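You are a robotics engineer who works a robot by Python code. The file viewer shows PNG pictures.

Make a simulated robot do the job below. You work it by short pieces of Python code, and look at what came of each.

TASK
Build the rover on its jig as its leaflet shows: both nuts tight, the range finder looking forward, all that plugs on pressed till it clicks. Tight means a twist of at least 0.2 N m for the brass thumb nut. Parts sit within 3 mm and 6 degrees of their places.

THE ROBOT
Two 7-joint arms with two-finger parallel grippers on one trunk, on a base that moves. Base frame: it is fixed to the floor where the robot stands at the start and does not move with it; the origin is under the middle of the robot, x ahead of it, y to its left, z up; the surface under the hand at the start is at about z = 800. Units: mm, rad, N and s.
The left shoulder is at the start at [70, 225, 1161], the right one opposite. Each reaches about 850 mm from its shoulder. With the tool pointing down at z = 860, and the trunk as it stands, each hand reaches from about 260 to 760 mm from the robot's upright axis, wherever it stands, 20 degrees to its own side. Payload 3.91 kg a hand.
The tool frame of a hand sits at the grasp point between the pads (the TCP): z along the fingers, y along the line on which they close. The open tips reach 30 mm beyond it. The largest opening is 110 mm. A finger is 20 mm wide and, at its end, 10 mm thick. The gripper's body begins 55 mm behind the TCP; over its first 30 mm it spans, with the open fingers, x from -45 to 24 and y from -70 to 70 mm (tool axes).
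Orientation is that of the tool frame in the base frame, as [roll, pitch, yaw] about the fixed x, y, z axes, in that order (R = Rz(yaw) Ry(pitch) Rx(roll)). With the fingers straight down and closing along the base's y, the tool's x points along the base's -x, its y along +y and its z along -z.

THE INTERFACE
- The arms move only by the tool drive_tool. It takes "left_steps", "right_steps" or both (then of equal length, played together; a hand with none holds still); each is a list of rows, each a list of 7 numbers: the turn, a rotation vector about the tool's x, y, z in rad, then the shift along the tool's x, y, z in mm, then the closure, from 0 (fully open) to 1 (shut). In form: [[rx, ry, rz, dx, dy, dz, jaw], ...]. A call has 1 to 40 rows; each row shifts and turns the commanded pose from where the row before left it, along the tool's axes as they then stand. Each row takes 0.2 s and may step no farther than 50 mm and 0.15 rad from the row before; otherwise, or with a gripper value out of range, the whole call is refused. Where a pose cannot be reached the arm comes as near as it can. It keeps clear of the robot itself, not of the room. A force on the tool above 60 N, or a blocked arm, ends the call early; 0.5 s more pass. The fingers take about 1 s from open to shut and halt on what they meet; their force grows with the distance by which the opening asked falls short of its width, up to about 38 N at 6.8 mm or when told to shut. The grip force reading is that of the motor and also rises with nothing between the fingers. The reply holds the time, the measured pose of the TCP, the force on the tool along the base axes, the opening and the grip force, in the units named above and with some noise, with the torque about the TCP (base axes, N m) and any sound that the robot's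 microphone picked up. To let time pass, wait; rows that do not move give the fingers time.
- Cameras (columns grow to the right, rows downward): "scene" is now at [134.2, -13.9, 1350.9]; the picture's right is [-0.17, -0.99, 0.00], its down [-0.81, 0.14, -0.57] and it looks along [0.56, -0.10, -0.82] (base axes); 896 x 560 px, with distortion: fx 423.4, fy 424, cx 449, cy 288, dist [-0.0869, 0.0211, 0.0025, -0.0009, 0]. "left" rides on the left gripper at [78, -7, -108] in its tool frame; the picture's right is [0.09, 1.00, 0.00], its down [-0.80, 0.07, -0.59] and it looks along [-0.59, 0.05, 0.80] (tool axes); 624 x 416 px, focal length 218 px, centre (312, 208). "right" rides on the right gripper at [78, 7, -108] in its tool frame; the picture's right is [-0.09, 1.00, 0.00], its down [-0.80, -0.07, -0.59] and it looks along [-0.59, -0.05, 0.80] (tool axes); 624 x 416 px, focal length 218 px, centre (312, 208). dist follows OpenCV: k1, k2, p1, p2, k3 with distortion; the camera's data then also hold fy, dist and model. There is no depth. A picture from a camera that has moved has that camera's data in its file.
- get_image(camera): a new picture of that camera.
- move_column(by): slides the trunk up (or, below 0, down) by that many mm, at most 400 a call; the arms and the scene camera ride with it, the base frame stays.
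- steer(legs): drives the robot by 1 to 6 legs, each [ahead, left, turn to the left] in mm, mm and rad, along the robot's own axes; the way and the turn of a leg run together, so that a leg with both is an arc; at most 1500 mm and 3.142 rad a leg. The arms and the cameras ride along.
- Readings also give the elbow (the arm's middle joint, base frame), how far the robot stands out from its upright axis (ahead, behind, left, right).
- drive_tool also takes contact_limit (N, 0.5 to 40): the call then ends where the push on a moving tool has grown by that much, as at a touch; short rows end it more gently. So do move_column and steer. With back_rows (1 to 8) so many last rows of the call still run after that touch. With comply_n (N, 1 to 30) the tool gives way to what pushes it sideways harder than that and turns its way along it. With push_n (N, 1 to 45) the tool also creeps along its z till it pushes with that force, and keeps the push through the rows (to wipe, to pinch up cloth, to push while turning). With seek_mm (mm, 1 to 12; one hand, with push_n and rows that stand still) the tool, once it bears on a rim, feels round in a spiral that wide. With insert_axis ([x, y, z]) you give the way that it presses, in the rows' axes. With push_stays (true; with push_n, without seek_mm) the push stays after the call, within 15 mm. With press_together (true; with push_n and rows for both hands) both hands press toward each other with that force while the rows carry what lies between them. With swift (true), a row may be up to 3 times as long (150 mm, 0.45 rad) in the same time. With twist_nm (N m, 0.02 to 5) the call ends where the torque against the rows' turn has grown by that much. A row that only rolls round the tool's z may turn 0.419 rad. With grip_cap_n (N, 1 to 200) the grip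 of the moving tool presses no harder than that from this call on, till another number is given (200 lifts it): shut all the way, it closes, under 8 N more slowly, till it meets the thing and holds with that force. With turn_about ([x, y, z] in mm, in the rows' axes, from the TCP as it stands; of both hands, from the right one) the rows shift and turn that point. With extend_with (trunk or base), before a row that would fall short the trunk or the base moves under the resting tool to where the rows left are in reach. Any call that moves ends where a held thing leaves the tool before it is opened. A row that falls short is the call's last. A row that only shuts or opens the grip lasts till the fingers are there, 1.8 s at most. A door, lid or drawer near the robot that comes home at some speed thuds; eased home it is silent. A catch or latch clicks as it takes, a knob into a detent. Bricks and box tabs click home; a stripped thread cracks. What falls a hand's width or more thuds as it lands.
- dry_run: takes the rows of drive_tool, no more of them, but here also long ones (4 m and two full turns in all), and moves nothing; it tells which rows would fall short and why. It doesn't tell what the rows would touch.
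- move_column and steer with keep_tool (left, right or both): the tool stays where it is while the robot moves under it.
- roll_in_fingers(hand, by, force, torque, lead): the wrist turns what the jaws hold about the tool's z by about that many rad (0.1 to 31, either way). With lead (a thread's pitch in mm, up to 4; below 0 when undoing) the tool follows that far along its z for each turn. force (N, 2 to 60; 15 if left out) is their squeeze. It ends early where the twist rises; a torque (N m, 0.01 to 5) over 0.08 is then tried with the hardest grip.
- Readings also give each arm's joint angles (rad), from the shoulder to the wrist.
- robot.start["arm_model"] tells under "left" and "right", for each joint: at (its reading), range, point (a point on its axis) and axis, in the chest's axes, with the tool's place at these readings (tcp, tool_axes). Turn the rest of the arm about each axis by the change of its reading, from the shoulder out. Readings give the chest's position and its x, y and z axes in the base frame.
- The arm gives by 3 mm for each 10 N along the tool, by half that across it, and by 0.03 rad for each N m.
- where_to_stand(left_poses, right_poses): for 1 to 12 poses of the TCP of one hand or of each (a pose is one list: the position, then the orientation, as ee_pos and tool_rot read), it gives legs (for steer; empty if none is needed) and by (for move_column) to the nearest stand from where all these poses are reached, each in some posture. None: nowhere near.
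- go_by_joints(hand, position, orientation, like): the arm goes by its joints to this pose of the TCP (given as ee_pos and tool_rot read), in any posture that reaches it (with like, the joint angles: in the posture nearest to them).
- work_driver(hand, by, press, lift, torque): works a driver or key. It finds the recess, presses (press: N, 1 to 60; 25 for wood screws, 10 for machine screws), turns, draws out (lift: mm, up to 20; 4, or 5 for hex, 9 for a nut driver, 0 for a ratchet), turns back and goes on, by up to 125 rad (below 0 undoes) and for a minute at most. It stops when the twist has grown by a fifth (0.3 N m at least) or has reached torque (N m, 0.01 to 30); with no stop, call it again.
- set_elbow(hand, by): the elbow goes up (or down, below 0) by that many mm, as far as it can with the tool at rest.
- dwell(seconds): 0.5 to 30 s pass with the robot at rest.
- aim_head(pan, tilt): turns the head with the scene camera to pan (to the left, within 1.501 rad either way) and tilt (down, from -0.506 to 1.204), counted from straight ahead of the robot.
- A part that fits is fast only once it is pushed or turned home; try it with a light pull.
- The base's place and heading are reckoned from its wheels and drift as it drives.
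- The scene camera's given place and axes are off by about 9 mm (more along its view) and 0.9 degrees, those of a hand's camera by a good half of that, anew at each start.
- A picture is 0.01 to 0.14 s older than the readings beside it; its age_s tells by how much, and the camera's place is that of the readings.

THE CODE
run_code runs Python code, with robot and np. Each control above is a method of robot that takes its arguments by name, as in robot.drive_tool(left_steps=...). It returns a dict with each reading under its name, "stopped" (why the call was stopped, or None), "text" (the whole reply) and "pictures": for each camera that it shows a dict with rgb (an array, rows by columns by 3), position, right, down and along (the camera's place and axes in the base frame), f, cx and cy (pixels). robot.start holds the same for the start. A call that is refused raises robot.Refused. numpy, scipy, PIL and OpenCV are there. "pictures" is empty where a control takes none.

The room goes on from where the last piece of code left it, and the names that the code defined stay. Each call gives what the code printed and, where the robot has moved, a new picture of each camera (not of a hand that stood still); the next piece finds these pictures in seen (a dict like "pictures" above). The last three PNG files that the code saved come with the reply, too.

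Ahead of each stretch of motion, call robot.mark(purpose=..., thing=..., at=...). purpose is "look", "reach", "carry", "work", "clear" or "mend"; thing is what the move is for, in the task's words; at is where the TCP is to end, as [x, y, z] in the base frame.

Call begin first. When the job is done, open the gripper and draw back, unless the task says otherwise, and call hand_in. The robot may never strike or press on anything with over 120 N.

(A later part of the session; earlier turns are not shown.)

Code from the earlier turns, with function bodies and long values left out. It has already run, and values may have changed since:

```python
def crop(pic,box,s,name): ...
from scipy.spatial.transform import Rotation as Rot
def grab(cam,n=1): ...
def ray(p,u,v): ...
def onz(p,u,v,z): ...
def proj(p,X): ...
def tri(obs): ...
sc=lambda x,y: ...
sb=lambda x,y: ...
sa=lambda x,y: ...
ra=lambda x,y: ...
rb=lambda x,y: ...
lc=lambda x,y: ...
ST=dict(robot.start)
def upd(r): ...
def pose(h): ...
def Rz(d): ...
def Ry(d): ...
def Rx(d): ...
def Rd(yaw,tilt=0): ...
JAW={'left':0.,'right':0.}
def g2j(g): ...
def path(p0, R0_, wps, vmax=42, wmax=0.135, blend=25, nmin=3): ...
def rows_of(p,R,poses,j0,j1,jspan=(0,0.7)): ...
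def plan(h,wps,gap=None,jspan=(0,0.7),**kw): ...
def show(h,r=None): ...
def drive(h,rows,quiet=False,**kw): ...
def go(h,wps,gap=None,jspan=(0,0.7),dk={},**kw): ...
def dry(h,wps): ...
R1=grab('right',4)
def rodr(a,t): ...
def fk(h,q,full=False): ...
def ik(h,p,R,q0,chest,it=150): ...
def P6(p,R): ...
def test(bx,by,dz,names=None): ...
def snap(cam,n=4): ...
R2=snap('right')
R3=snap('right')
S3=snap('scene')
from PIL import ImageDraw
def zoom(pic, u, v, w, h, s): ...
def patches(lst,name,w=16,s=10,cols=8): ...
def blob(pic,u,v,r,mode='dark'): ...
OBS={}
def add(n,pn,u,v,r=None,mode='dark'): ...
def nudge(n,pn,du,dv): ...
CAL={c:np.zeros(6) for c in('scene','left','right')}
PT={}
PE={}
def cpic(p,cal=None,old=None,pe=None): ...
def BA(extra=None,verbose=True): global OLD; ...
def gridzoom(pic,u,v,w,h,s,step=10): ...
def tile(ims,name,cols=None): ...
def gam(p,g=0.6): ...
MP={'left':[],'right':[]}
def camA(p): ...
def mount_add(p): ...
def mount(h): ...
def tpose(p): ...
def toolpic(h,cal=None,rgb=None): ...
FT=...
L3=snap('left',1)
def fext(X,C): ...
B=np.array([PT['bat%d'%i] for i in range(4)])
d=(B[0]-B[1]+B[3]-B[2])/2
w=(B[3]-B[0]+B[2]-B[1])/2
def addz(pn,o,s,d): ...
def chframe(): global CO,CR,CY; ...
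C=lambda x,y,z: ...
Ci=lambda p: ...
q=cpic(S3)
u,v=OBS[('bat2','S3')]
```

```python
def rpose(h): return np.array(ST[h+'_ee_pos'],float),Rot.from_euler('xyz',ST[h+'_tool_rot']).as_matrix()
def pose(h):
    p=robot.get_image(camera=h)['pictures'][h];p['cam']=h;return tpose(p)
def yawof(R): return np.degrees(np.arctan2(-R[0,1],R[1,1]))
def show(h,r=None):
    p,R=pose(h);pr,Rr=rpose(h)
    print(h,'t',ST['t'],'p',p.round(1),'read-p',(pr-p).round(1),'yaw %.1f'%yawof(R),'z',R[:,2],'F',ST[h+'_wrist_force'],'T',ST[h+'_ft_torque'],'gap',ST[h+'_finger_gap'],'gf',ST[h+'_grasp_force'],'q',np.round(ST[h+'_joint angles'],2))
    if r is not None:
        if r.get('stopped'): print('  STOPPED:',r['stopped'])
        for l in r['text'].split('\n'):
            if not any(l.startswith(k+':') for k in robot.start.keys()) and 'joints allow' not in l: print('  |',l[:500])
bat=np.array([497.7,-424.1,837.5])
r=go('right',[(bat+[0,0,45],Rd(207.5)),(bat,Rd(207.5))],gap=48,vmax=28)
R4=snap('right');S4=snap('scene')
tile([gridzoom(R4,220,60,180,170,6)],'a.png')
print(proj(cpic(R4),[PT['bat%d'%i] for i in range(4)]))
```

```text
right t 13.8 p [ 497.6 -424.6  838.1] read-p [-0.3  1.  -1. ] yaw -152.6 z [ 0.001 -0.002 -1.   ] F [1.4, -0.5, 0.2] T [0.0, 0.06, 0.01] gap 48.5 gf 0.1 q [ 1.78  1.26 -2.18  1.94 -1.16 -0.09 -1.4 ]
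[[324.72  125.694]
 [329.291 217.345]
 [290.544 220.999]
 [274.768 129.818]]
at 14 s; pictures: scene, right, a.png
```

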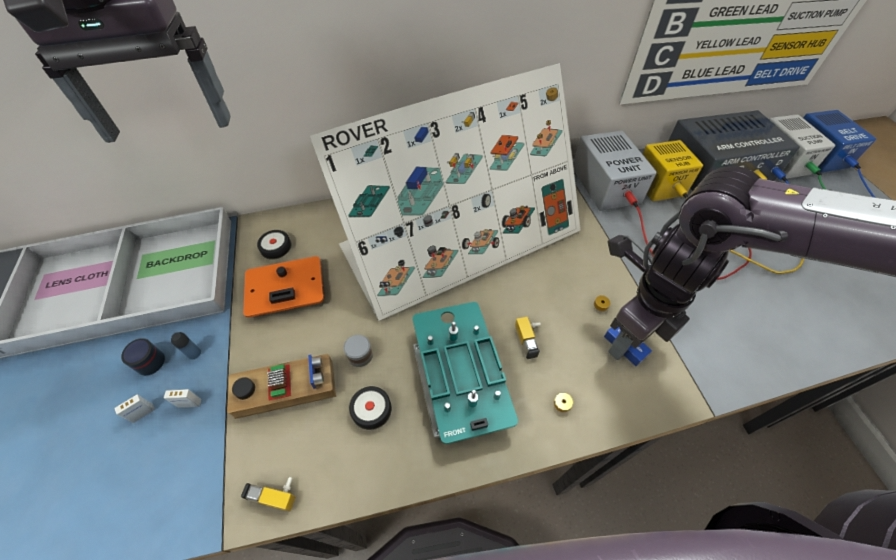

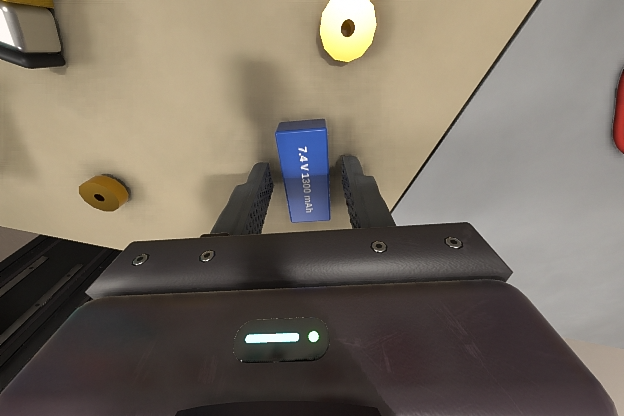

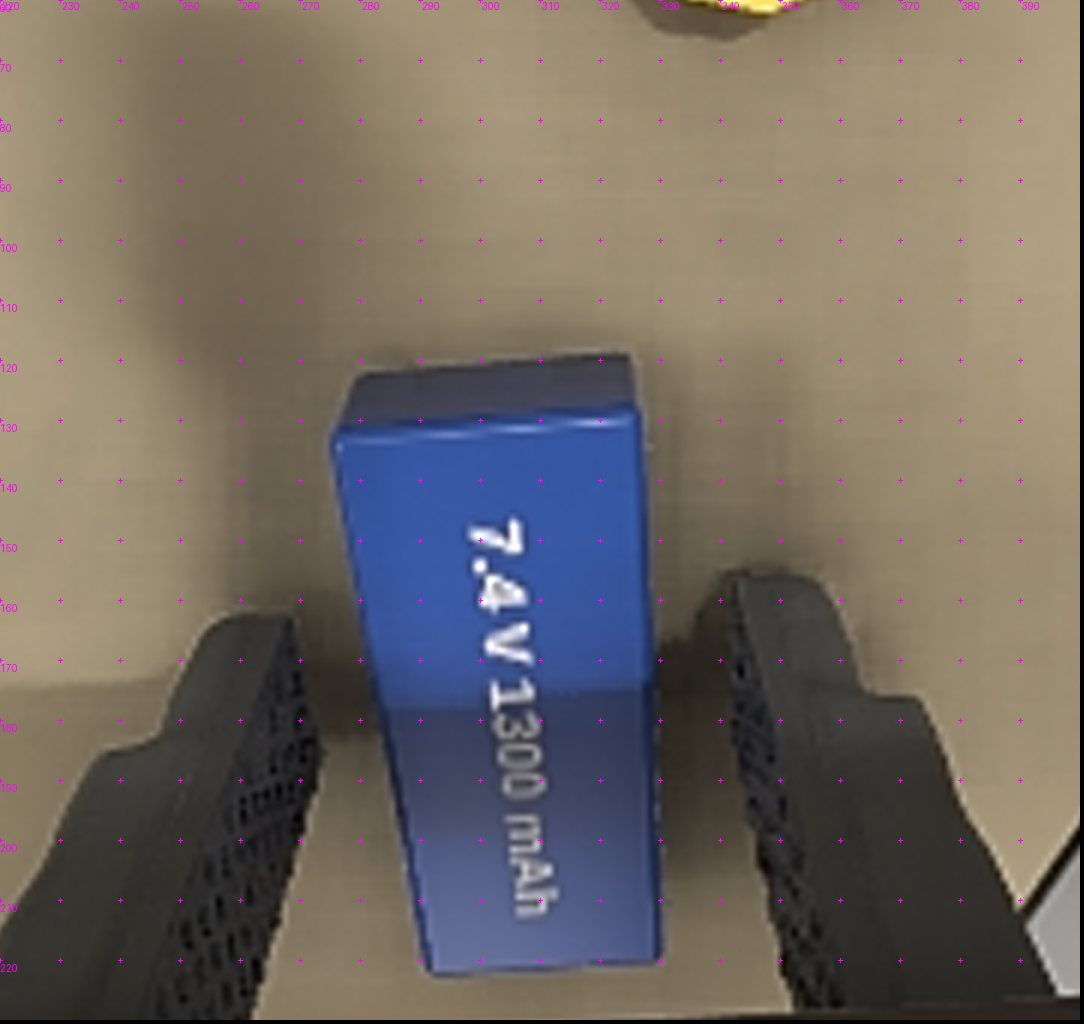

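```python
add('nutA','R4',100,198,8);add('nutB','R4',348,27.5,13)
addz('R4',(220,60),6,dict(bat0=(637,408),bat1=(661,963),bat2=(429,976),bat3=(332,433)))
FT.append(('right',48.5,[(268.7,162.7),(274,186),(342.3,155.3),(342.3,181)]))
BA(fext,False);chframe();print((fext(PT,CAL)*0.7).round(1))
for n in('bat0','bat1','bat2','bat3','nutA','nutB'): print(n,PT[n])
def grip(h,gap=0,cap=None,n=1):
    kw={} if cap is None else dict(grip_cap_n=cap)
    return drive(h,[[0,0,0,0,0,0,g2j(gap)]]*n,**kw)
r=grip('right',cap=25)
R5=snap('right')
tile([gridzoom(R5,220,100,180,130,6)],'a.png')
```

```text
scene [ 5.782 -4.085 -1.032] [ 0.248 -0.047 -0.161] sd [1.4 1.5 0.6] [0.16 0.11 0.08]
left [-1.104 -7.531  6.252] [ 0.491 -0.263 -0.103] sd [0.5 0.6 0.6] [0.18 0.15 0.09]
right [3.386 5.269 6.46 ] [-0.091  0.218 -0.483] sd [0.3 0.3 0.4] [0.11 0.08 0.08]
old [-0.696 -1.22  -0.051]
rms 0.21590050827195442
CO [ 486.155 -154.459    0.   ] CY 4.328864210705971
[ 0.4 -1.   1.   0.2 -0.5  0.1 -0.7  0.5  0.7 -0.6  0.7  0.2 -0.5 -0.1 -0.4  0.4  0.5 -0.9  0.3  0.1  0.1 -0.1 -0.6  1.   0.6 -0.7  0.7  1.4 -0.6
  1.4 -0.7  2.  -1.9  0.3  0.5 -0.3  0.4 -0.7]
bat0 [ 533.793 -421.639  819.683]
bat1 [ 474.611 -452.574  819.787]
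bat2 [ 461.309 -427.151  820.011]
bat3 [ 520.544 -396.345  819.474]
nutA [ 424.181 -293.086  813.218]
nutB [ 577.119 -412.818  813.826]
right t 15.3 p [ 497.3 -423.5  838.3] read-p [ 0.7  0.5 -1.8] yaw -152.7 z [-0.005  0.005 -1.   ] F [-0.6, -0.9, 0.6] T [-0.03, -0.04, -0.01] gap 29.3 gf 22.1 q [ 1.78  1.25 -2.18  1.94 -1.16 -0.08 -1.4 ]
  | left_mean force: [-0.14, -0.29, 0.07]
  | right_mean force: [-0.16, -0.12, 0.06]
at 15 s; pictures: scene, right, a.png
```

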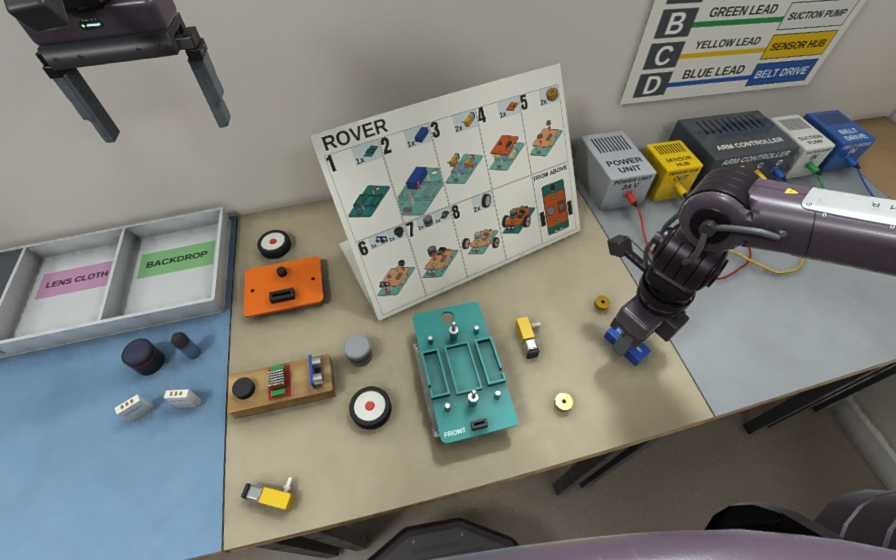

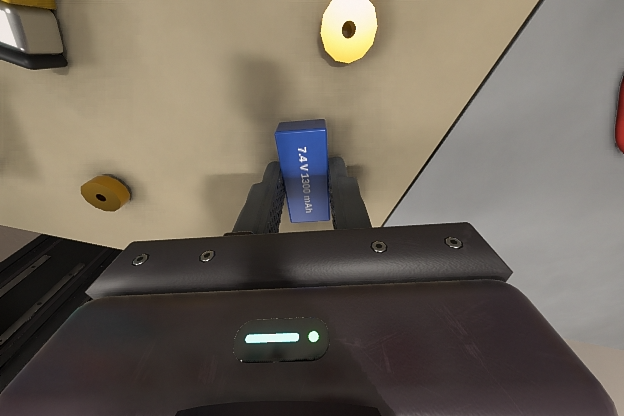

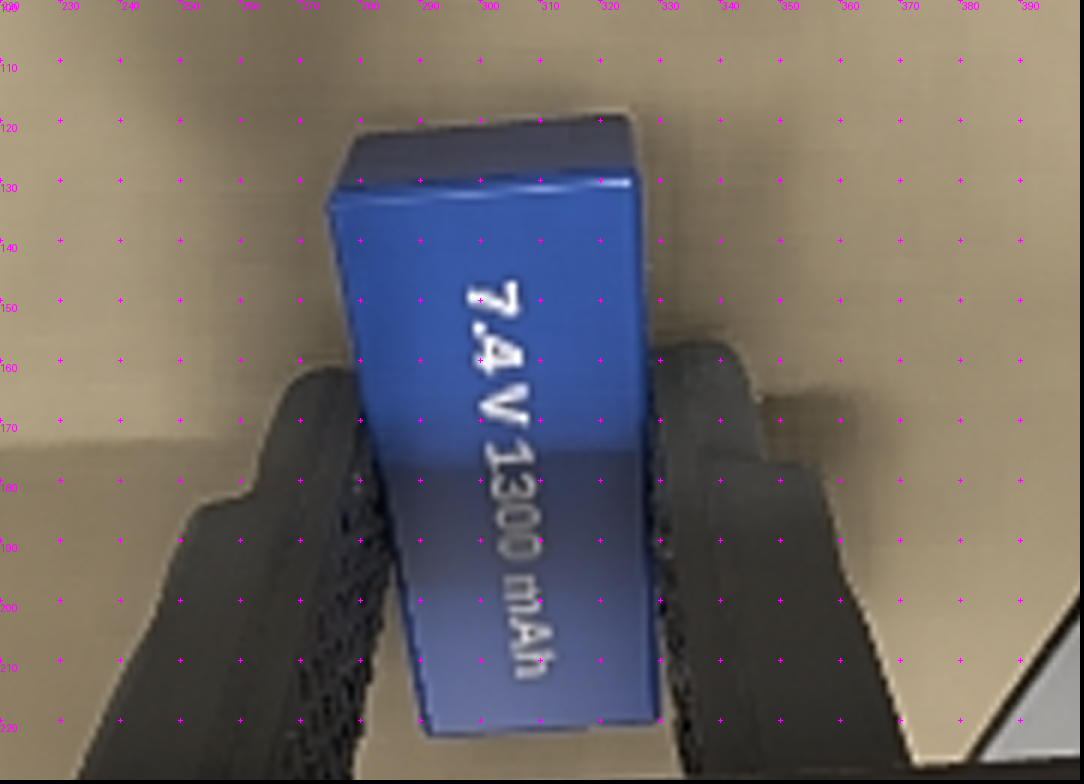

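```python
tp=toolpic('right')
Bt=np.array([onz(tp,220+x/6,100+y/6,18.6) for x,y in[(638,168),(659,722),(426,738),(328,195)]]);print(Bt,Bt.mean(0))
add('nutA','R5',101,198,8);add('nutB','R5',349,29.5,13)
robot.mark(purpose='carry',thing='battery',at=C(0,0,881).round().tolist())
p,R=pose('right');Rb=Rd(180+CY)
r=go('right',[(p+[0,8,95],R),(C(0,0,940),Rb),(C(0,0,897),Rb)],blend=35,vmax=36)
R6=snap('right');S6=snap('scene')
def overlay(pic,box,s,polys=[],pts=[],q=None):
    q=q or cpic(pic);z=gridzoom(pic,*box,s);d=ImageDraw.Draw(z)
    for P in polys:
        uv=(proj(q,P)-box[:2])*s;d.line([tuple(a) for a in uv],fill=(255,0,0))
    for P in pts:
        (x,y),=(proj(q,P)-box[:2])*s;d.line([x-5,y-5,x+5,y+5],fill=(255,0,0));d.line([x-5,y+5,x+5,y-5],fill=(255,0,0))
    return z
def rect(cx,cy,a,b,z,F=None): F=F or C;return [F(cx+i*a,cy+j*b,z) for i,j in[(1,1),(1,-1),(-1,-1),(-1,1),(1,1)]]
def circ(c,r,ax=(0,0,1),n=32):
    ax=np.array(ax,float);a=np.cross(ax,[1,0.1,0.3]);a/=np.linalg.norm(a);b=np.cross(ax,a)
    return [np.array(c)+r*(np.cos(t)*a+np.sin(t)*b) for t in np.linspace(0,2*np.pi,n+1)]
def chpolys(): return [rect(0,0,37.3,18.6,848.8),rect(0,40,35.5,13,852.3),rect(0,-40,35.5,13,852.3)]
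overlay(R6,(190,20,230,220),6,chpolys(),[PT[n] for n in('hole','studF','studR','pinFL','pinFR','pinRL','pinRR')]).save('a.png')
```

```text
[[ 32.786  14.418  18.6  ]
 [-34.618  14.38   18.6  ]
 [-34.989 -14.772  18.6  ]
 [ 32.561 -14.904  18.6  ]] [-1.065 -0.22  18.6  ]
right t 17.1 p [ 494.4 -344.4  936.7] read-p [ 0.4  0.2 -1. ] yaw -159.0 z [-0.002  0.004 -1.   ] F [0.6, -0.8, 0.0] T [0.01, 0.01, 0.01] gap 5.9 gf 0.0 q [ 1.97  1.13 -2.06  2.15 -1.37  0.07 -0.95]
  STOPPED: stopped in row 6 (right hand): the held thing left the tool; the commanded pose is now the measured one
  | stopped in row 6 (right hand): the held thing left the tool; the commanded pose is now the measured one
at 17 s; pictures: scene, right, a.png
```

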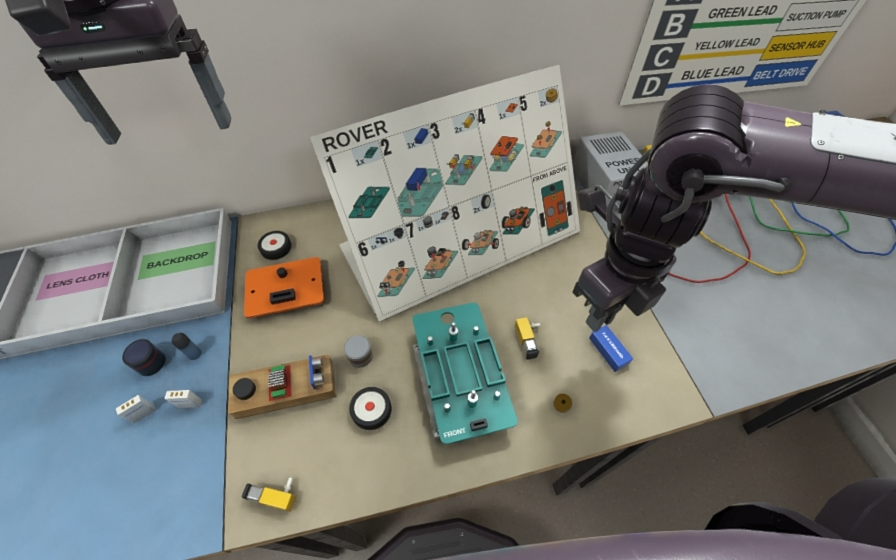

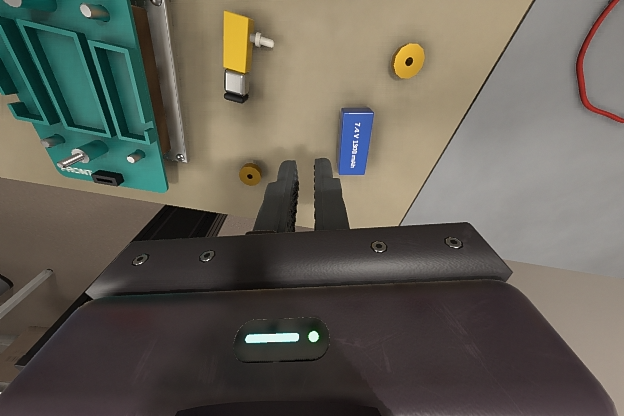

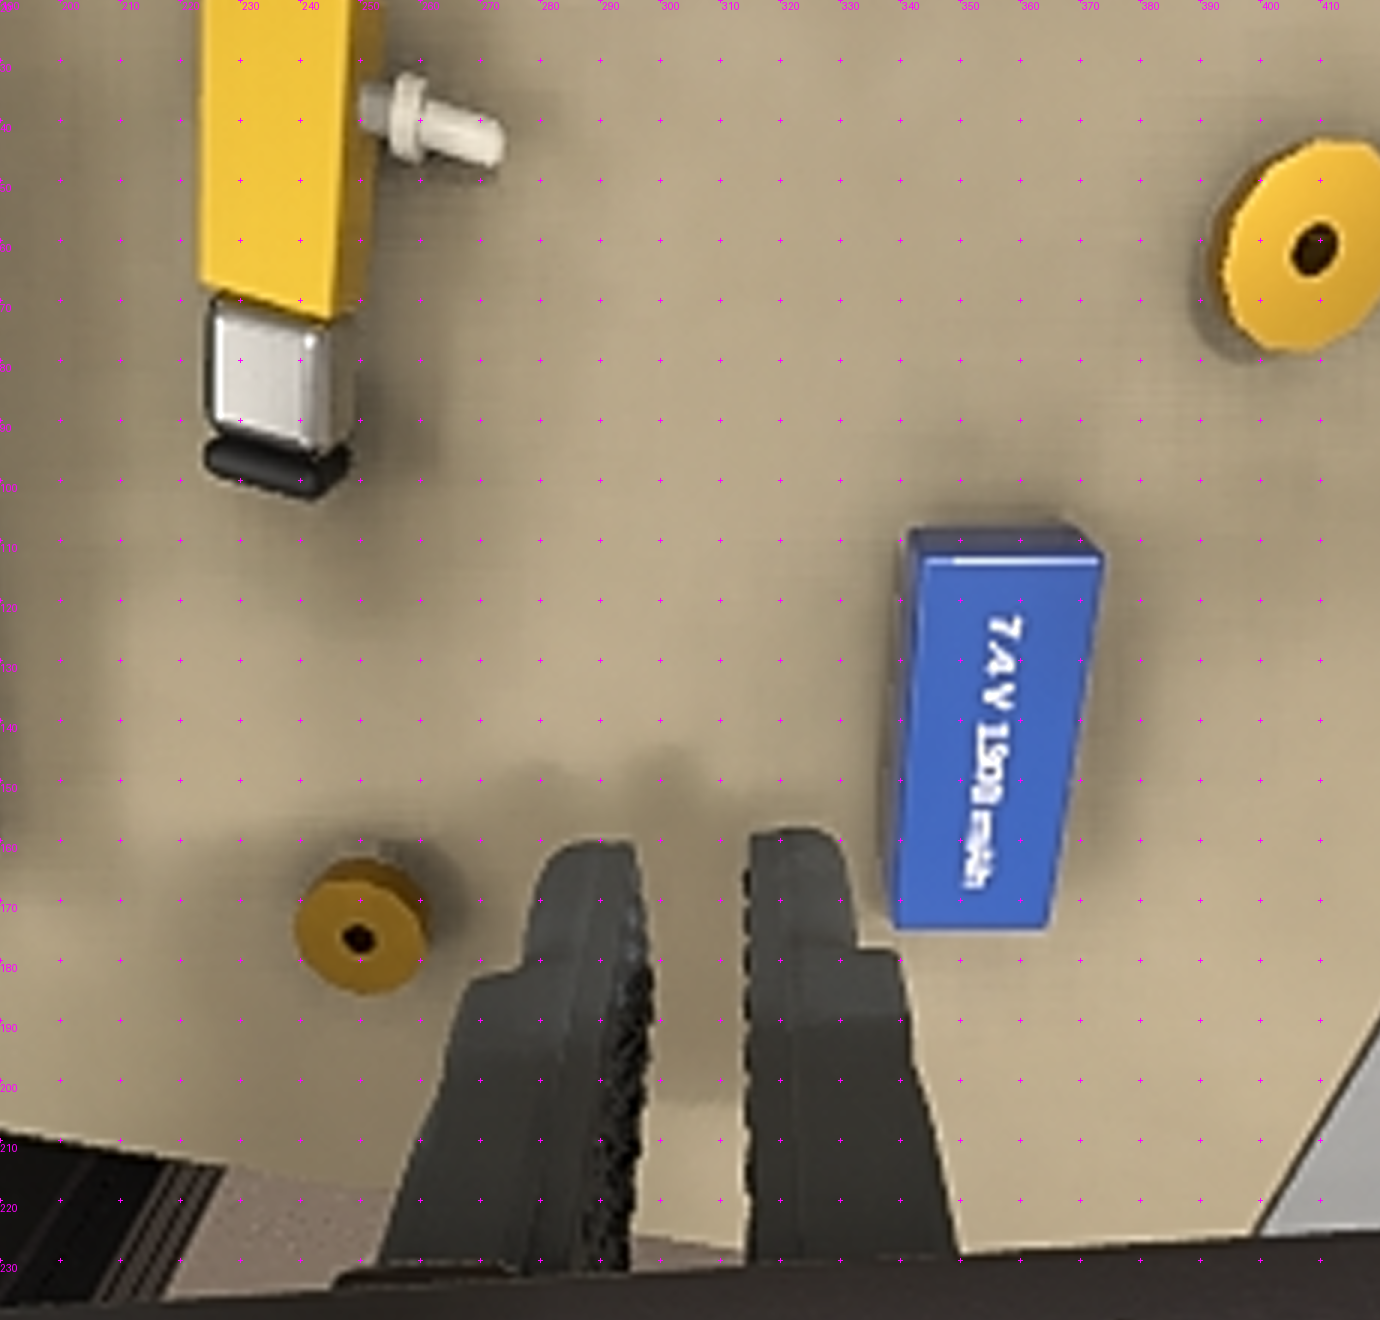

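```python
print(r['text'][:200])
add('nutA','R6',250,176.5,5);add('nutB','R6',409,61.5,8)
addz('R6',(190,20),6,dict(mc=(332,320),md=(199,282)))
Bw=np.array([onz(cpic(R6),190+x/6,20+y/6,819.7) for x,y in[(1107,555),(1049,931),(892,931),(919,555)]])
d=(Bw[0]-Bw[1]+Bw[3]-Bw[2])/2;by=np.degrees(np.arctan2(d[1],d[0]));print(Bw,Bw.mean(0),np.linalg.norm(d),by)
print('table',[(z,((proj(cpic(R6),[*Bw[0][:2],z])-[190,20])*6).round()) for z in(798,800,802)])
bat=np.r_[Bw.mean(0)[:2],834.5]
robot.mark(purpose='mend',thing='battery',at=bat.round().tolist())
r=go('right',[(bat+[0,0,65],Rd(180+by)),(bat,Rd(180+by))],gap=48,jspan=(0,0.2),vmax=18)
R7=snap('right')
tile([gridzoom(R7,220,100,180,130,6)],'a.png')
```

```text
t: 17.1
left_ee_pos: [676.3, 137.9, 1175.2]
left_tool_rot: [3.139, -0.001, 3.14]
left_wrist_force: [-0.4, -0.7, -0.2]
left_ft_torque: [0.03, -0.01, 0.01]
left_finger_gap: 110.0
left_grasp_force: 0.0
l
[[ 530.936 -399.461  819.7  ]
 [ 466.419 -419.011  819.7  ]
 [ 457.836 -390.345  819.7  ]
 [ 522.363 -370.639  819.7  ]] [ 494.388 -394.864  819.7  ] 67.44203392641346 16.919852970423552
table [(798, array([[1079.,  524.]])), (800, array([[1081.,  527.]])), (802, array([[1084.,  530.]]))]
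right t 19.5 p [ 495.5 -395.   834.3] read-p [ 1.1  0.3 -0.1] yaw -163.2 z [-0.002 -0.001 -1.   ] F [0.0, 0.4, 0.6] T [0.0, 0.01, 0.03] gap 47.5 gf 0.1 q [ 1.74  1.19 -2.17  1.97 -1.14 -0.11 -1.12]
at 19 s; pictures: scene, right, a.png
```

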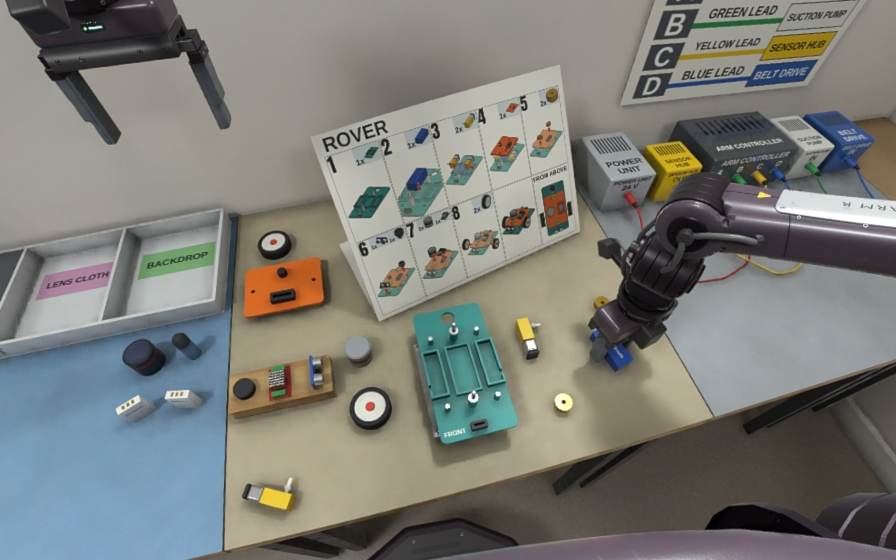

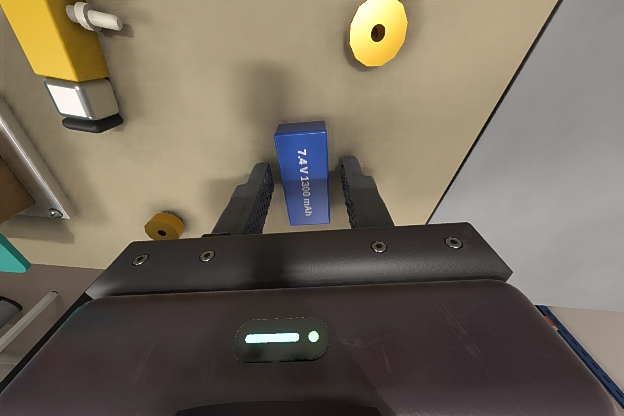

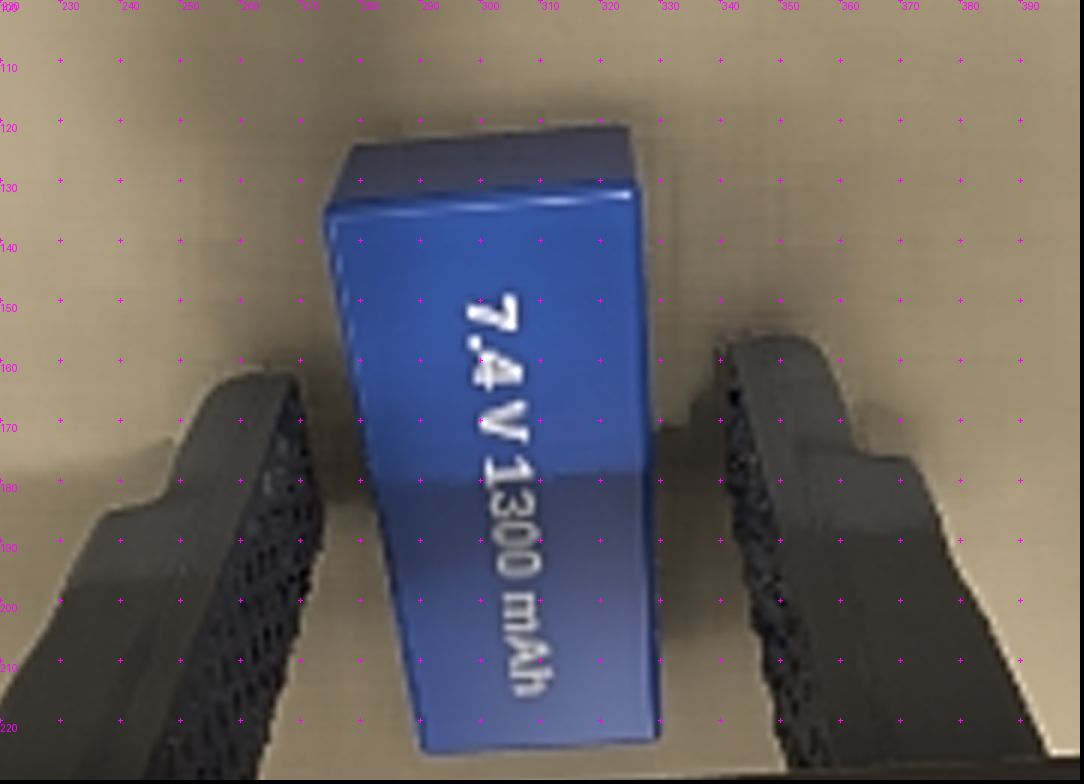

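```python
add('nutB','R7',378,33,13);add('nutA','R7',161.5,232.5,6)
r=grip('right',cap=200,n=2)
R8=snap('right')
p,R=pose('right')
robot.mark(purpose='carry',thing='battery',at=C(0,0,879).round().tolist())
r=go('right',[(p+[0,0,20],R)],vmax=10)
R9=snap('right')
tile([gridzoom(R8,250,110,110,130,6),gridzoom(R9,250,110,110,130,6)],'a.png')
```

```text
right t 20.4 p [ 495.6 -396.4  833.9] read-p [0.1 1.6 1.3] yaw -163.3 z [-0.001  0.001 -1.   ] F [0.3, 0.1, 0.4] T [0.04, -0.04, -0.02] gap 28.9 gf 38.4 q [ 1.74  1.19 -2.17  1.97 -1.14 -0.11 -1.13]
  | left_mean force: [0.01, 0.14, -0.04]
  | right_mean force: [0.06, 0.06, 0.21]
right t 21.7 p [ 494.5 -396.1  854.7] read-p [ 1.3  0.9 -1.3] yaw -163.2 z [-0.001  0.001 -1.   ] F [0.3, 0.2, -0.3] T [-0.02, -0.01, 0.02] gap 28.9 gf 38.5 q [ 1.78  1.22 -2.14  2.   -1.2  -0.09 -1.11]
at 22 s; pictures: scene, right, a.png
```

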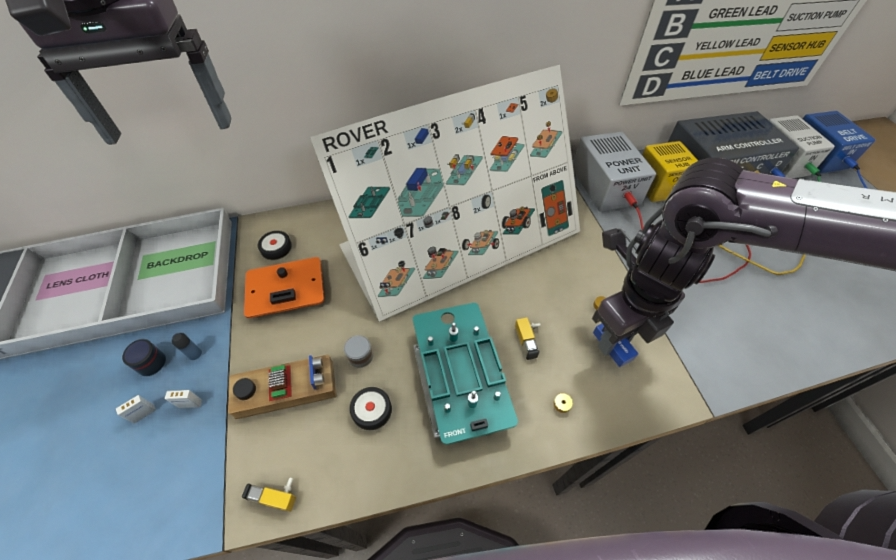

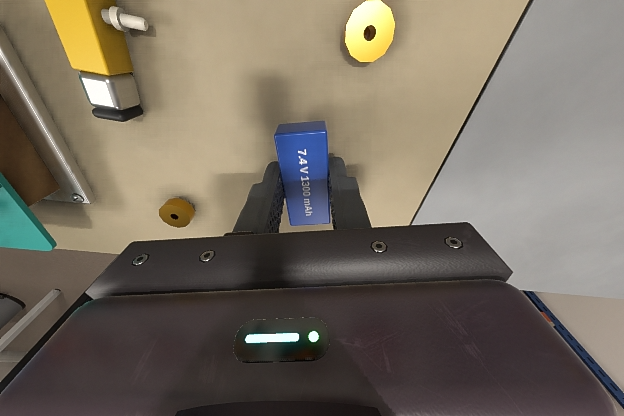

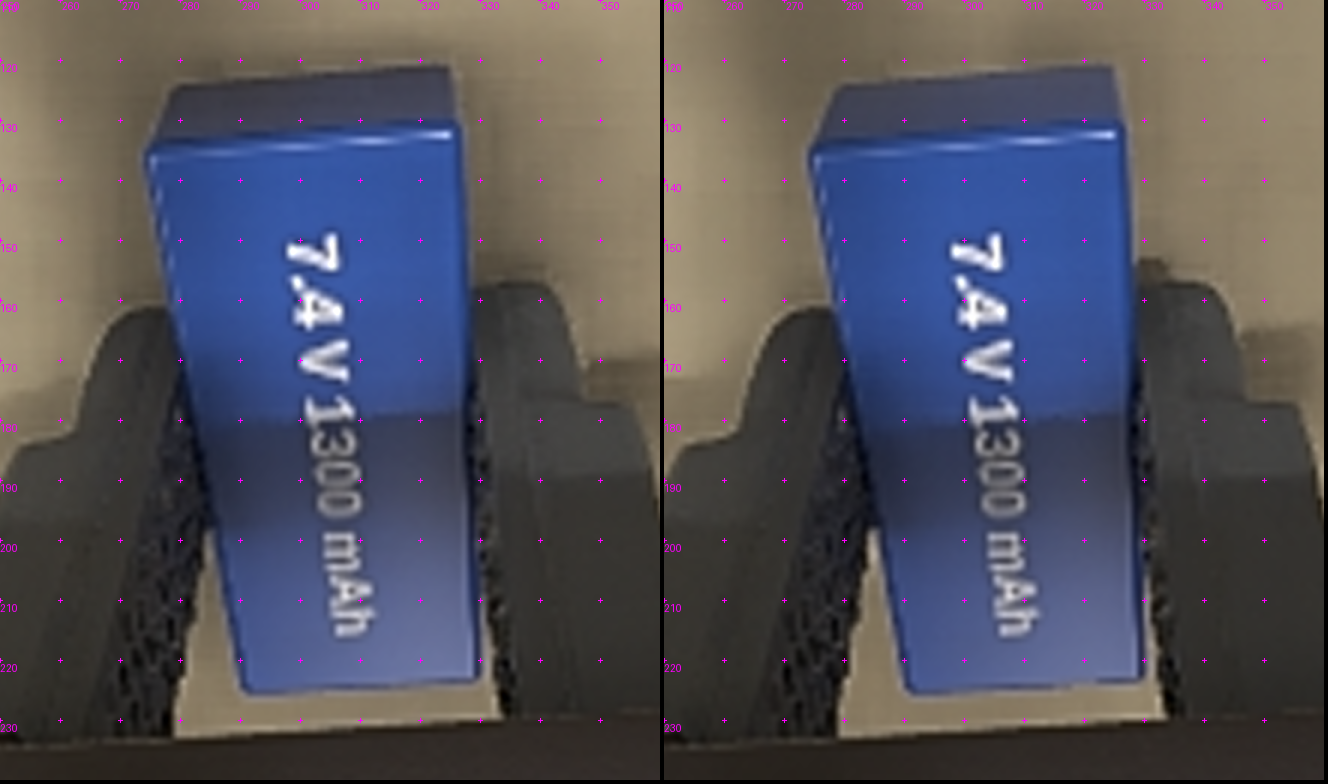

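```python
add('nutB','R9',369.5,33,11);add('nutA','R9',174.5,216,6)
Bt=np.array([onz(toolpic('right'),250+x/6,110+y/6,14.3) for x,y in[(461,121),(481,682),(243,696),(143,147)]]);print(Bt,Bt.mean(0))
p,R=pose('right');Rb=Rd(180+CY)
r=go('right',[(C(0,-130,915),Rd(190)),(C(0,0,922),Rb),(C(0,0,893),Rb)],blend=22,vmax=28)
R10=snap('right');S10=snap('scene')
overlay(R10,(190,10,230,230),6,chpolys(),[PT[n] for n in('hole','studF','studR','pinFL','pinFR','pinRL','pinRR')]).save('a.png')
```

```text
[[ 32.893  14.475  14.3  ]
 [-34.182  14.362  14.3  ]
 [-34.209 -14.692  14.3  ]
 [ 32.807 -14.717  14.3  ]] [-0.672 -0.143 14.3  ]
right t 25.2 p [ 486.9 -155.3  892.1] read-p [ 0.5  2.5 -0.8] yaw -175.5 z [ 0.001 -0.002 -1.   ] F [0.1, -0.2, 0.3] T [-0.01, 0.02, 0.0] gap 28.9 gf 37.7 q [ 1.78  0.48 -1.99  2.03 -1.21  0.02 -0.13]
at 25 s; pictures: scene, right, a.png
```

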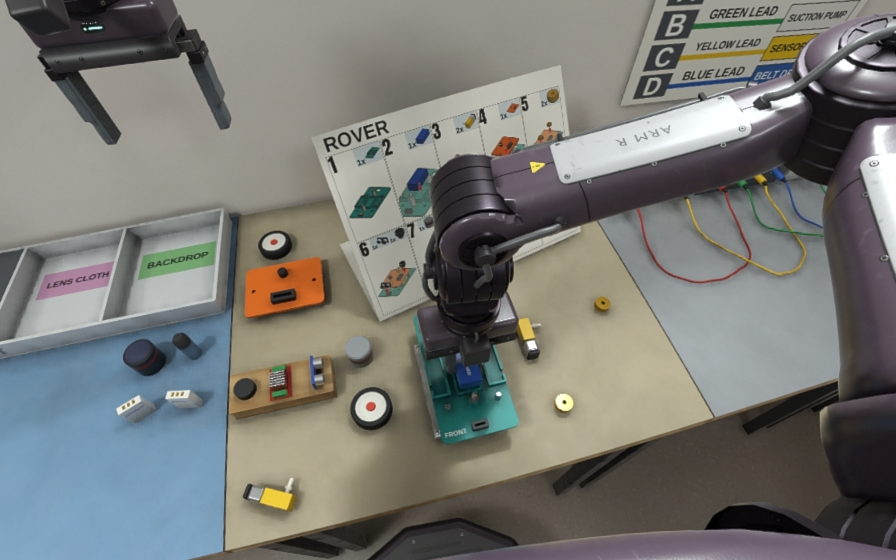

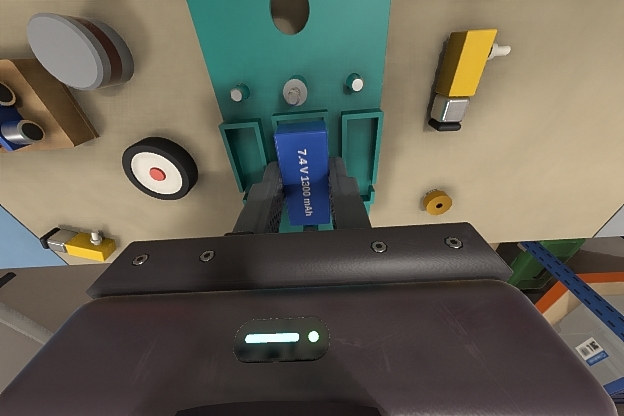

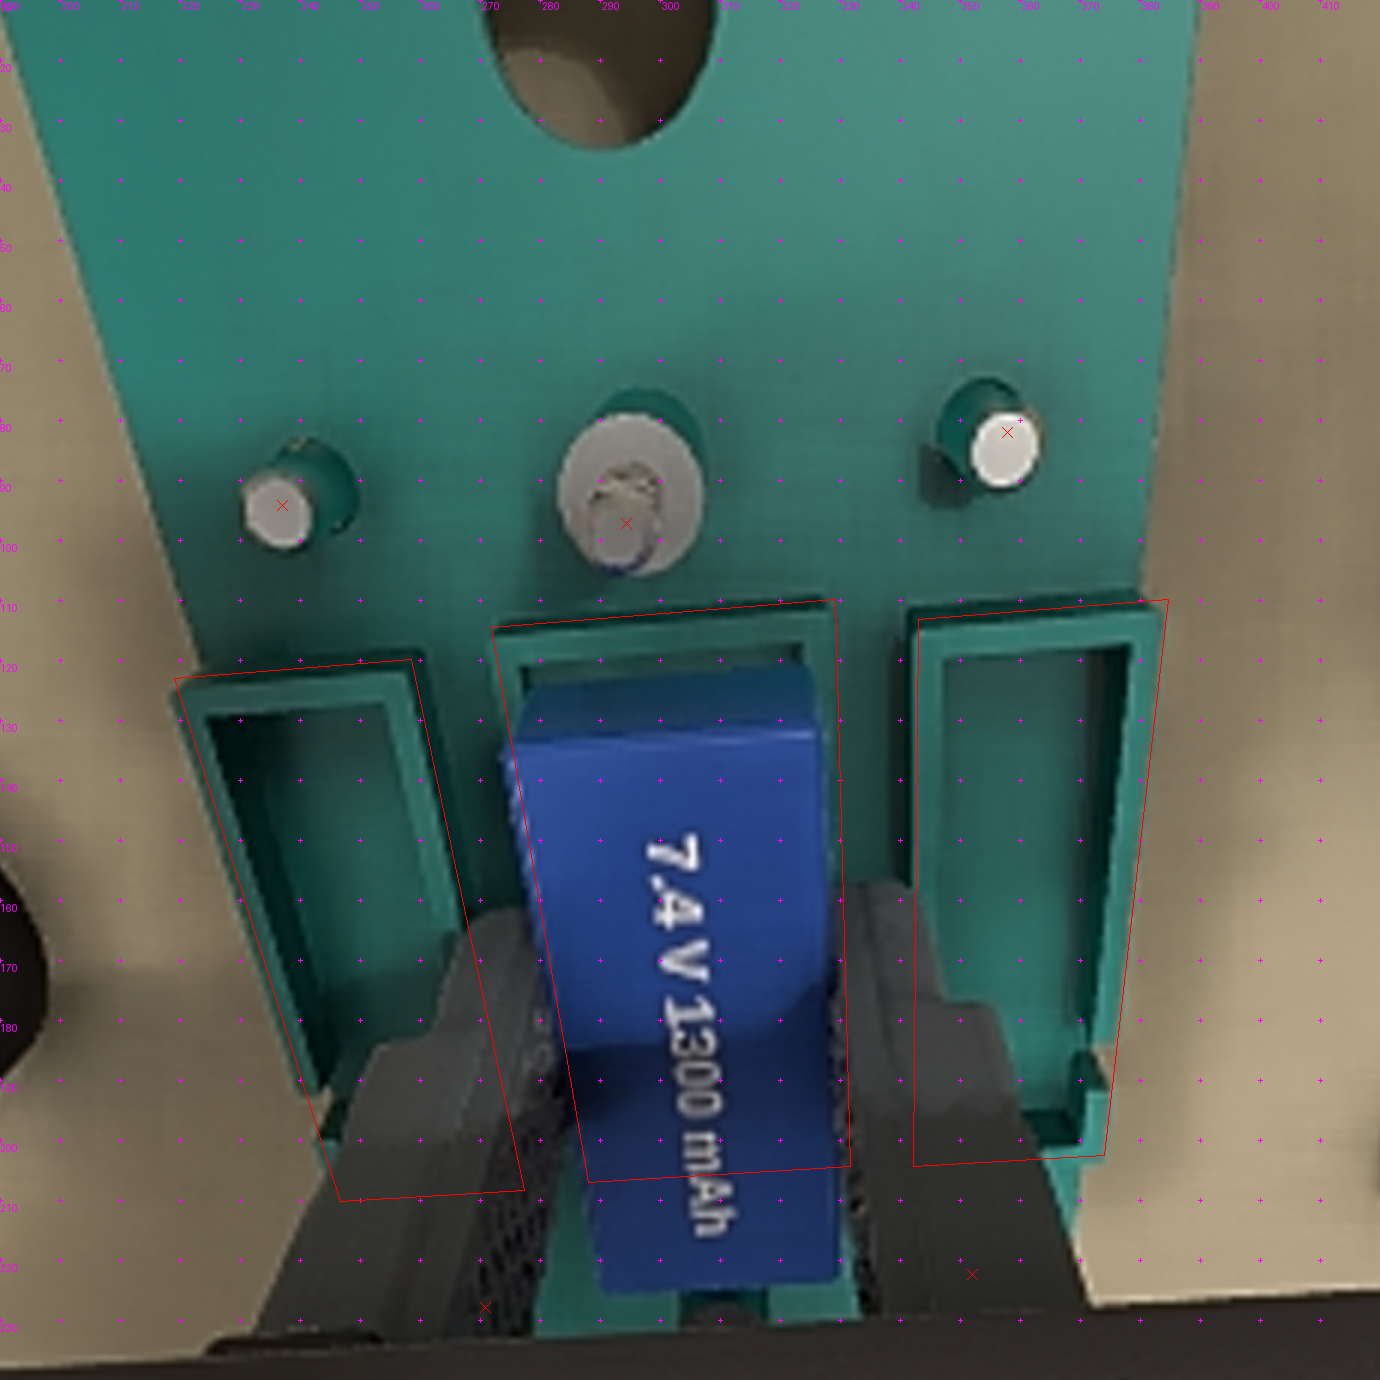

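```python
addz('R10',(190,10),6,dict(pinRL=(278,512),pinRR=(1005,449),studR=(619,536),lRO=(170,691),lRI=(407,669),bRL=(493,637),bRR=(833,610),rRI=(913,634),rRO=(1163,612),rFO=(1103,1162)))
add('nutA','R10',439,205.5,6);add('wh1','R10',157.5,174.5,11,'red')
BA(fext,False);chframe();print(PE['R10'])
def local(pn,names):
    q=cpic(globals()[pn]);return np.array([onz(q,*OBS[(n,pn)],PT[n][2])-PT[n] for n in names])
print(local('R10',['pinRL','pinRR','studR','bRL','bRR','rFO']))
q=cpic(R10);A=np.array([Ci(onz(q,190+x/6,10+y/6,PT['bRR'][2])) for x,y in[(519,665),(803,643),(493,637),(833,610)]]);print(A)
print('motor pocket inner',np.array([Ci(onz(q,190+x/6,10+y/6,PT['rRI'][2])) for x,y in[(203,715),(384,700),(942,659),(1131,645),(1080,1146)]]))
p,R=pose('right');print('battery centre',Ci(p+R@Bt.mean(0)),[Ci(p+R@b) for b in Bt])
```

```text
scene [ 6.277 -4.978 -1.416] [ 0.141 -0.087 -0.18 ] sd [1.1 1.4 0.5] [0.15 0.09 0.07]
left [-1.228 -7.211  6.21 ] [ 0.611 -0.219 -0.113] sd [0.5 0.5 0.6] [0.15 0.14 0.09]
right [3.286 5.259 6.283] [-0.084  0.279 -0.5  ] sd [0.2 0.3 0.4] [0.09 0.06 0.06]
old [-0.878 -0.941 -0.077]
rms 0.22138843889335588
 big bat0 R2 [-0.811  0.149]
CO [ 485.53  -154.273    0.   ] CY 4.401856124357976
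[ 0.073 -0.099  0.046  0.     0.    -0.   ]
[[ 0.007  0.19   0.   ]
 [-0.213  0.041  0.   ]
 [-0.104  0.19   0.   ]
 [ 0.249 -0.145  0.   ]
 [-0.154  0.091  0.   ]
 [-0.445 -0.074  0.   ]]
[[ 34.2    15.766 849.957]
 [ 34.124 -15.216 849.957]
 [ 37.28   18.06  849.957]
 [ 37.222 -18.549 849.957]]
motor pocket inner [[ 32.53   50.333 853.487]
 [ 32.599  30.326 853.487]
 [ 32.269 -29.749 853.487]
 [ 32.172 -49.621 853.487]
 [-32.282 -49.504 853.487]]
battery centre [  0.593  -1.015 877.848] [array([ 34.178, -15.588, 877.894]), array([-32.897, -15.564, 877.862]), array([-32.963,  13.489, 877.803]), array([ 34.053,  13.604, 877.835])]
at 25 s; pictures: none, as the robot has not moved
```

```python
CMD={h:pose(h) for h in('left','right')};CMD['right']=(CMD['right'][0]+[0,0.4,0.2],CMD['right'][1])
ELOG=[]
def track(h,rows,r,K=0.5):
    p,R=CMD[h]
    for w in rows: p=p+R@np.array(w[3:6]);R=R@Rot.from_rotvec(w[:3]).as_matrix()
    pm,Rm=pose(h);e=pm-p;er=Rot.from_matrix(Rm@R.T).as_rotvec()
    if r.get('stopped') or np.linalg.norm(e)>3: K=1
    ELOG.append((h,e.round(1),er.round(4)))
    CMD[h]=(p+K*e,Rot.from_rotvec(K*er).as_matrix()@R)
def drive(h,rows,quiet=False,**kw):
    for i in range(0,len(rows),40):
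        r=upd(robot.drive_tool(**{h+'_steps':rows[i:i+40]},**kw)); JAW[h]=rows[i:i+40][-1][6]
        track(h,rows[i:i+40],r,1 if('push_n' in kw or 'comply_n' in kw) else 0.5)
        if r.get('stopped'): break
    if not quiet or r.get('stopped'): show(h,r)
    return r
def plan(h,wps,gap=None,jspan=(0,0.7),**kw):
    p,R=CMD[h]; j1=JAW[h] if gap is None else g2j(gap)
    return rows_of(p,R,path(p,R,wps,**kw),JAW[h],j1,jspan)
Rb=Rd(180+CY);off=Rb@np.r_[Bt.mean(0)[:2],0]
r=go('right',[(C(0,0.1,887)-off,Rb),(C(0,0.1,880)-off,Rb)],vmax=3,blend=1,dk=dict(contact_limit=4))
p,R=pose('right');print('battery centre',Ci(p+R@Bt.mean(0)),ELOG[-1])
R11=snap('right')
overlay(R11,(230,90,150,150),6,chpolys()).save('a.png')
```

```text
right t 27.1 p [ 485.6 -153.1  881.3] read-p [ 0.6 -0.4 -1.4] yaw -175.7 z [-0.    -0.003 -1.   ] F [0.1, 0.0, 0.1] T [-0.03, -0.03, -0.01] gap 28.9 gf 38.1 q [ 1.75  0.47 -2.    2.02 -1.2  -0.   -0.13]
  STOPPED: stopped in row 7 (right hand): the force on the tool changed by as much as was asked; the commanded pose now lies on the row's line, as far along as the tool got
  | stopped in row 7 (right hand): the force on the tool changed by as much as was asked; the commanded pose now lies on the row's line, as far along as the tool got
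battery centre [ -0.513   1.257 866.999] ('right', array([-0.6,  1.2,  1.3]), array([-0.003,  0.   , -0.001]))
at 27 s; pictures: scene, right, a.png
```

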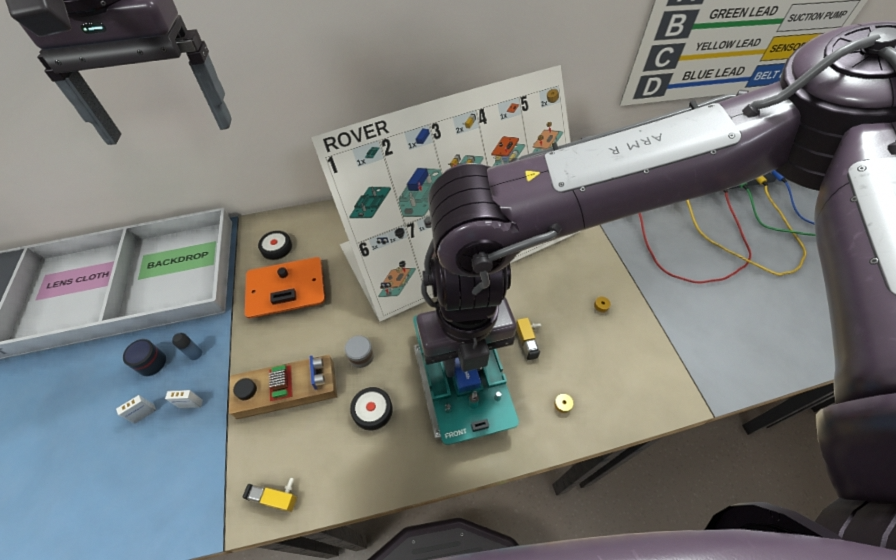

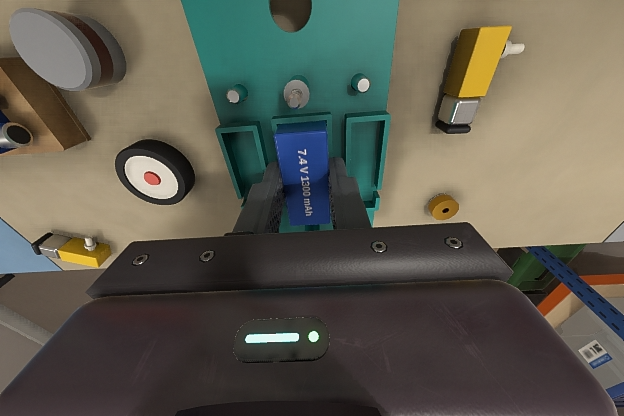

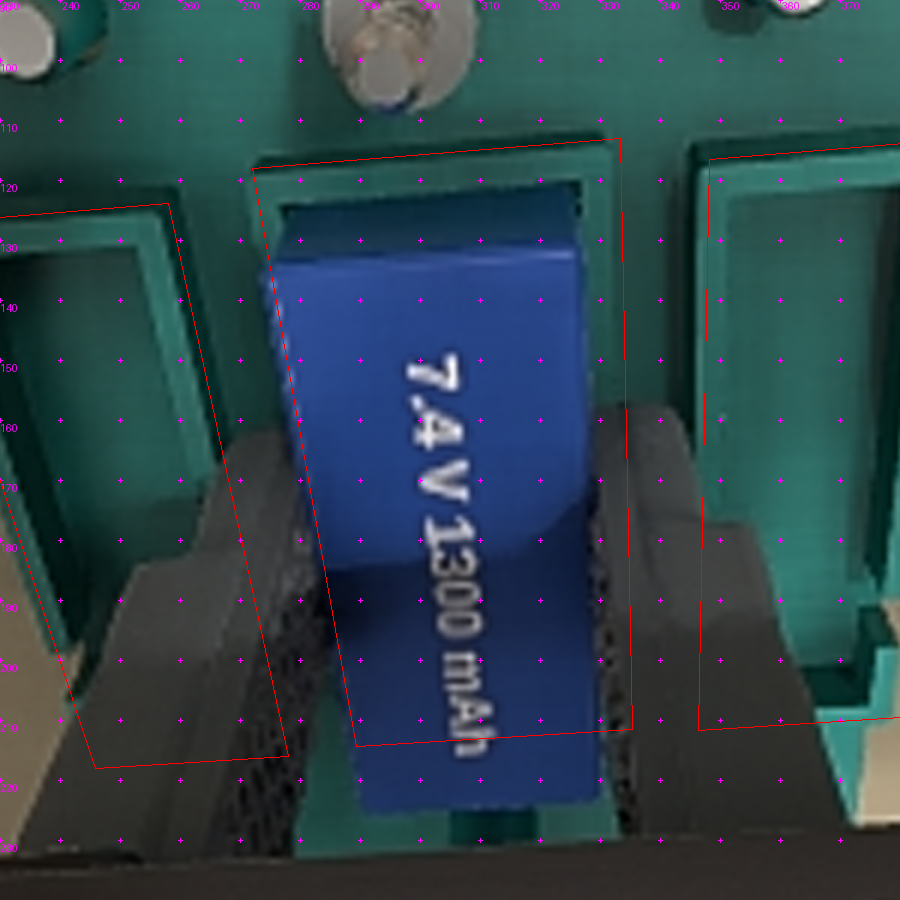

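```python
robot.mark(purpose='clear',thing='battery',at=C(0,0,930).round().tolist())
r=grip('right',gap=33.5)
R12=snap('right')
tile([gridzoom(R11,250,100,110,130,5),gridzoom(R12,250,100,110,130,5)],'a.png')
tile([gridzoom(R10,415,20,110,120,8)],'b.png')
tile([gridzoom(R7,0,0,140,145,7)],'c.png')
for n in('ma','mb','mc','md','msh'): print(n,PT[n])
```

```text
right t 28.2 p [ 484.  -154.1  880.6] read-p [3.2 0.9 1.4] yaw -175.6 z [-0.001 -0.004 -1.   ] F [-0.2, 1.5, 0.1] T [-0.01, 0.01, 0.02] gap 32.3 gf 0.0 q [ 1.75  0.47 -2.    2.02 -1.2  -0.   -0.13]
  | left_mean force: [0.03, 0.01, 0.09]
  | right_mean force: [0.37, -0.23, -0.03]
ma [ 565.93  -257.764  821.194]
mb [ 566.62  -276.273  820.99 ]
mc [ 528.51  -278.083  820.649]
md [ 527.835 -259.251  820.842]
msh [ 555.355 -296.82   811.147]
at 28 s; pictures: scene, right, a.png, b.png, c.png
```

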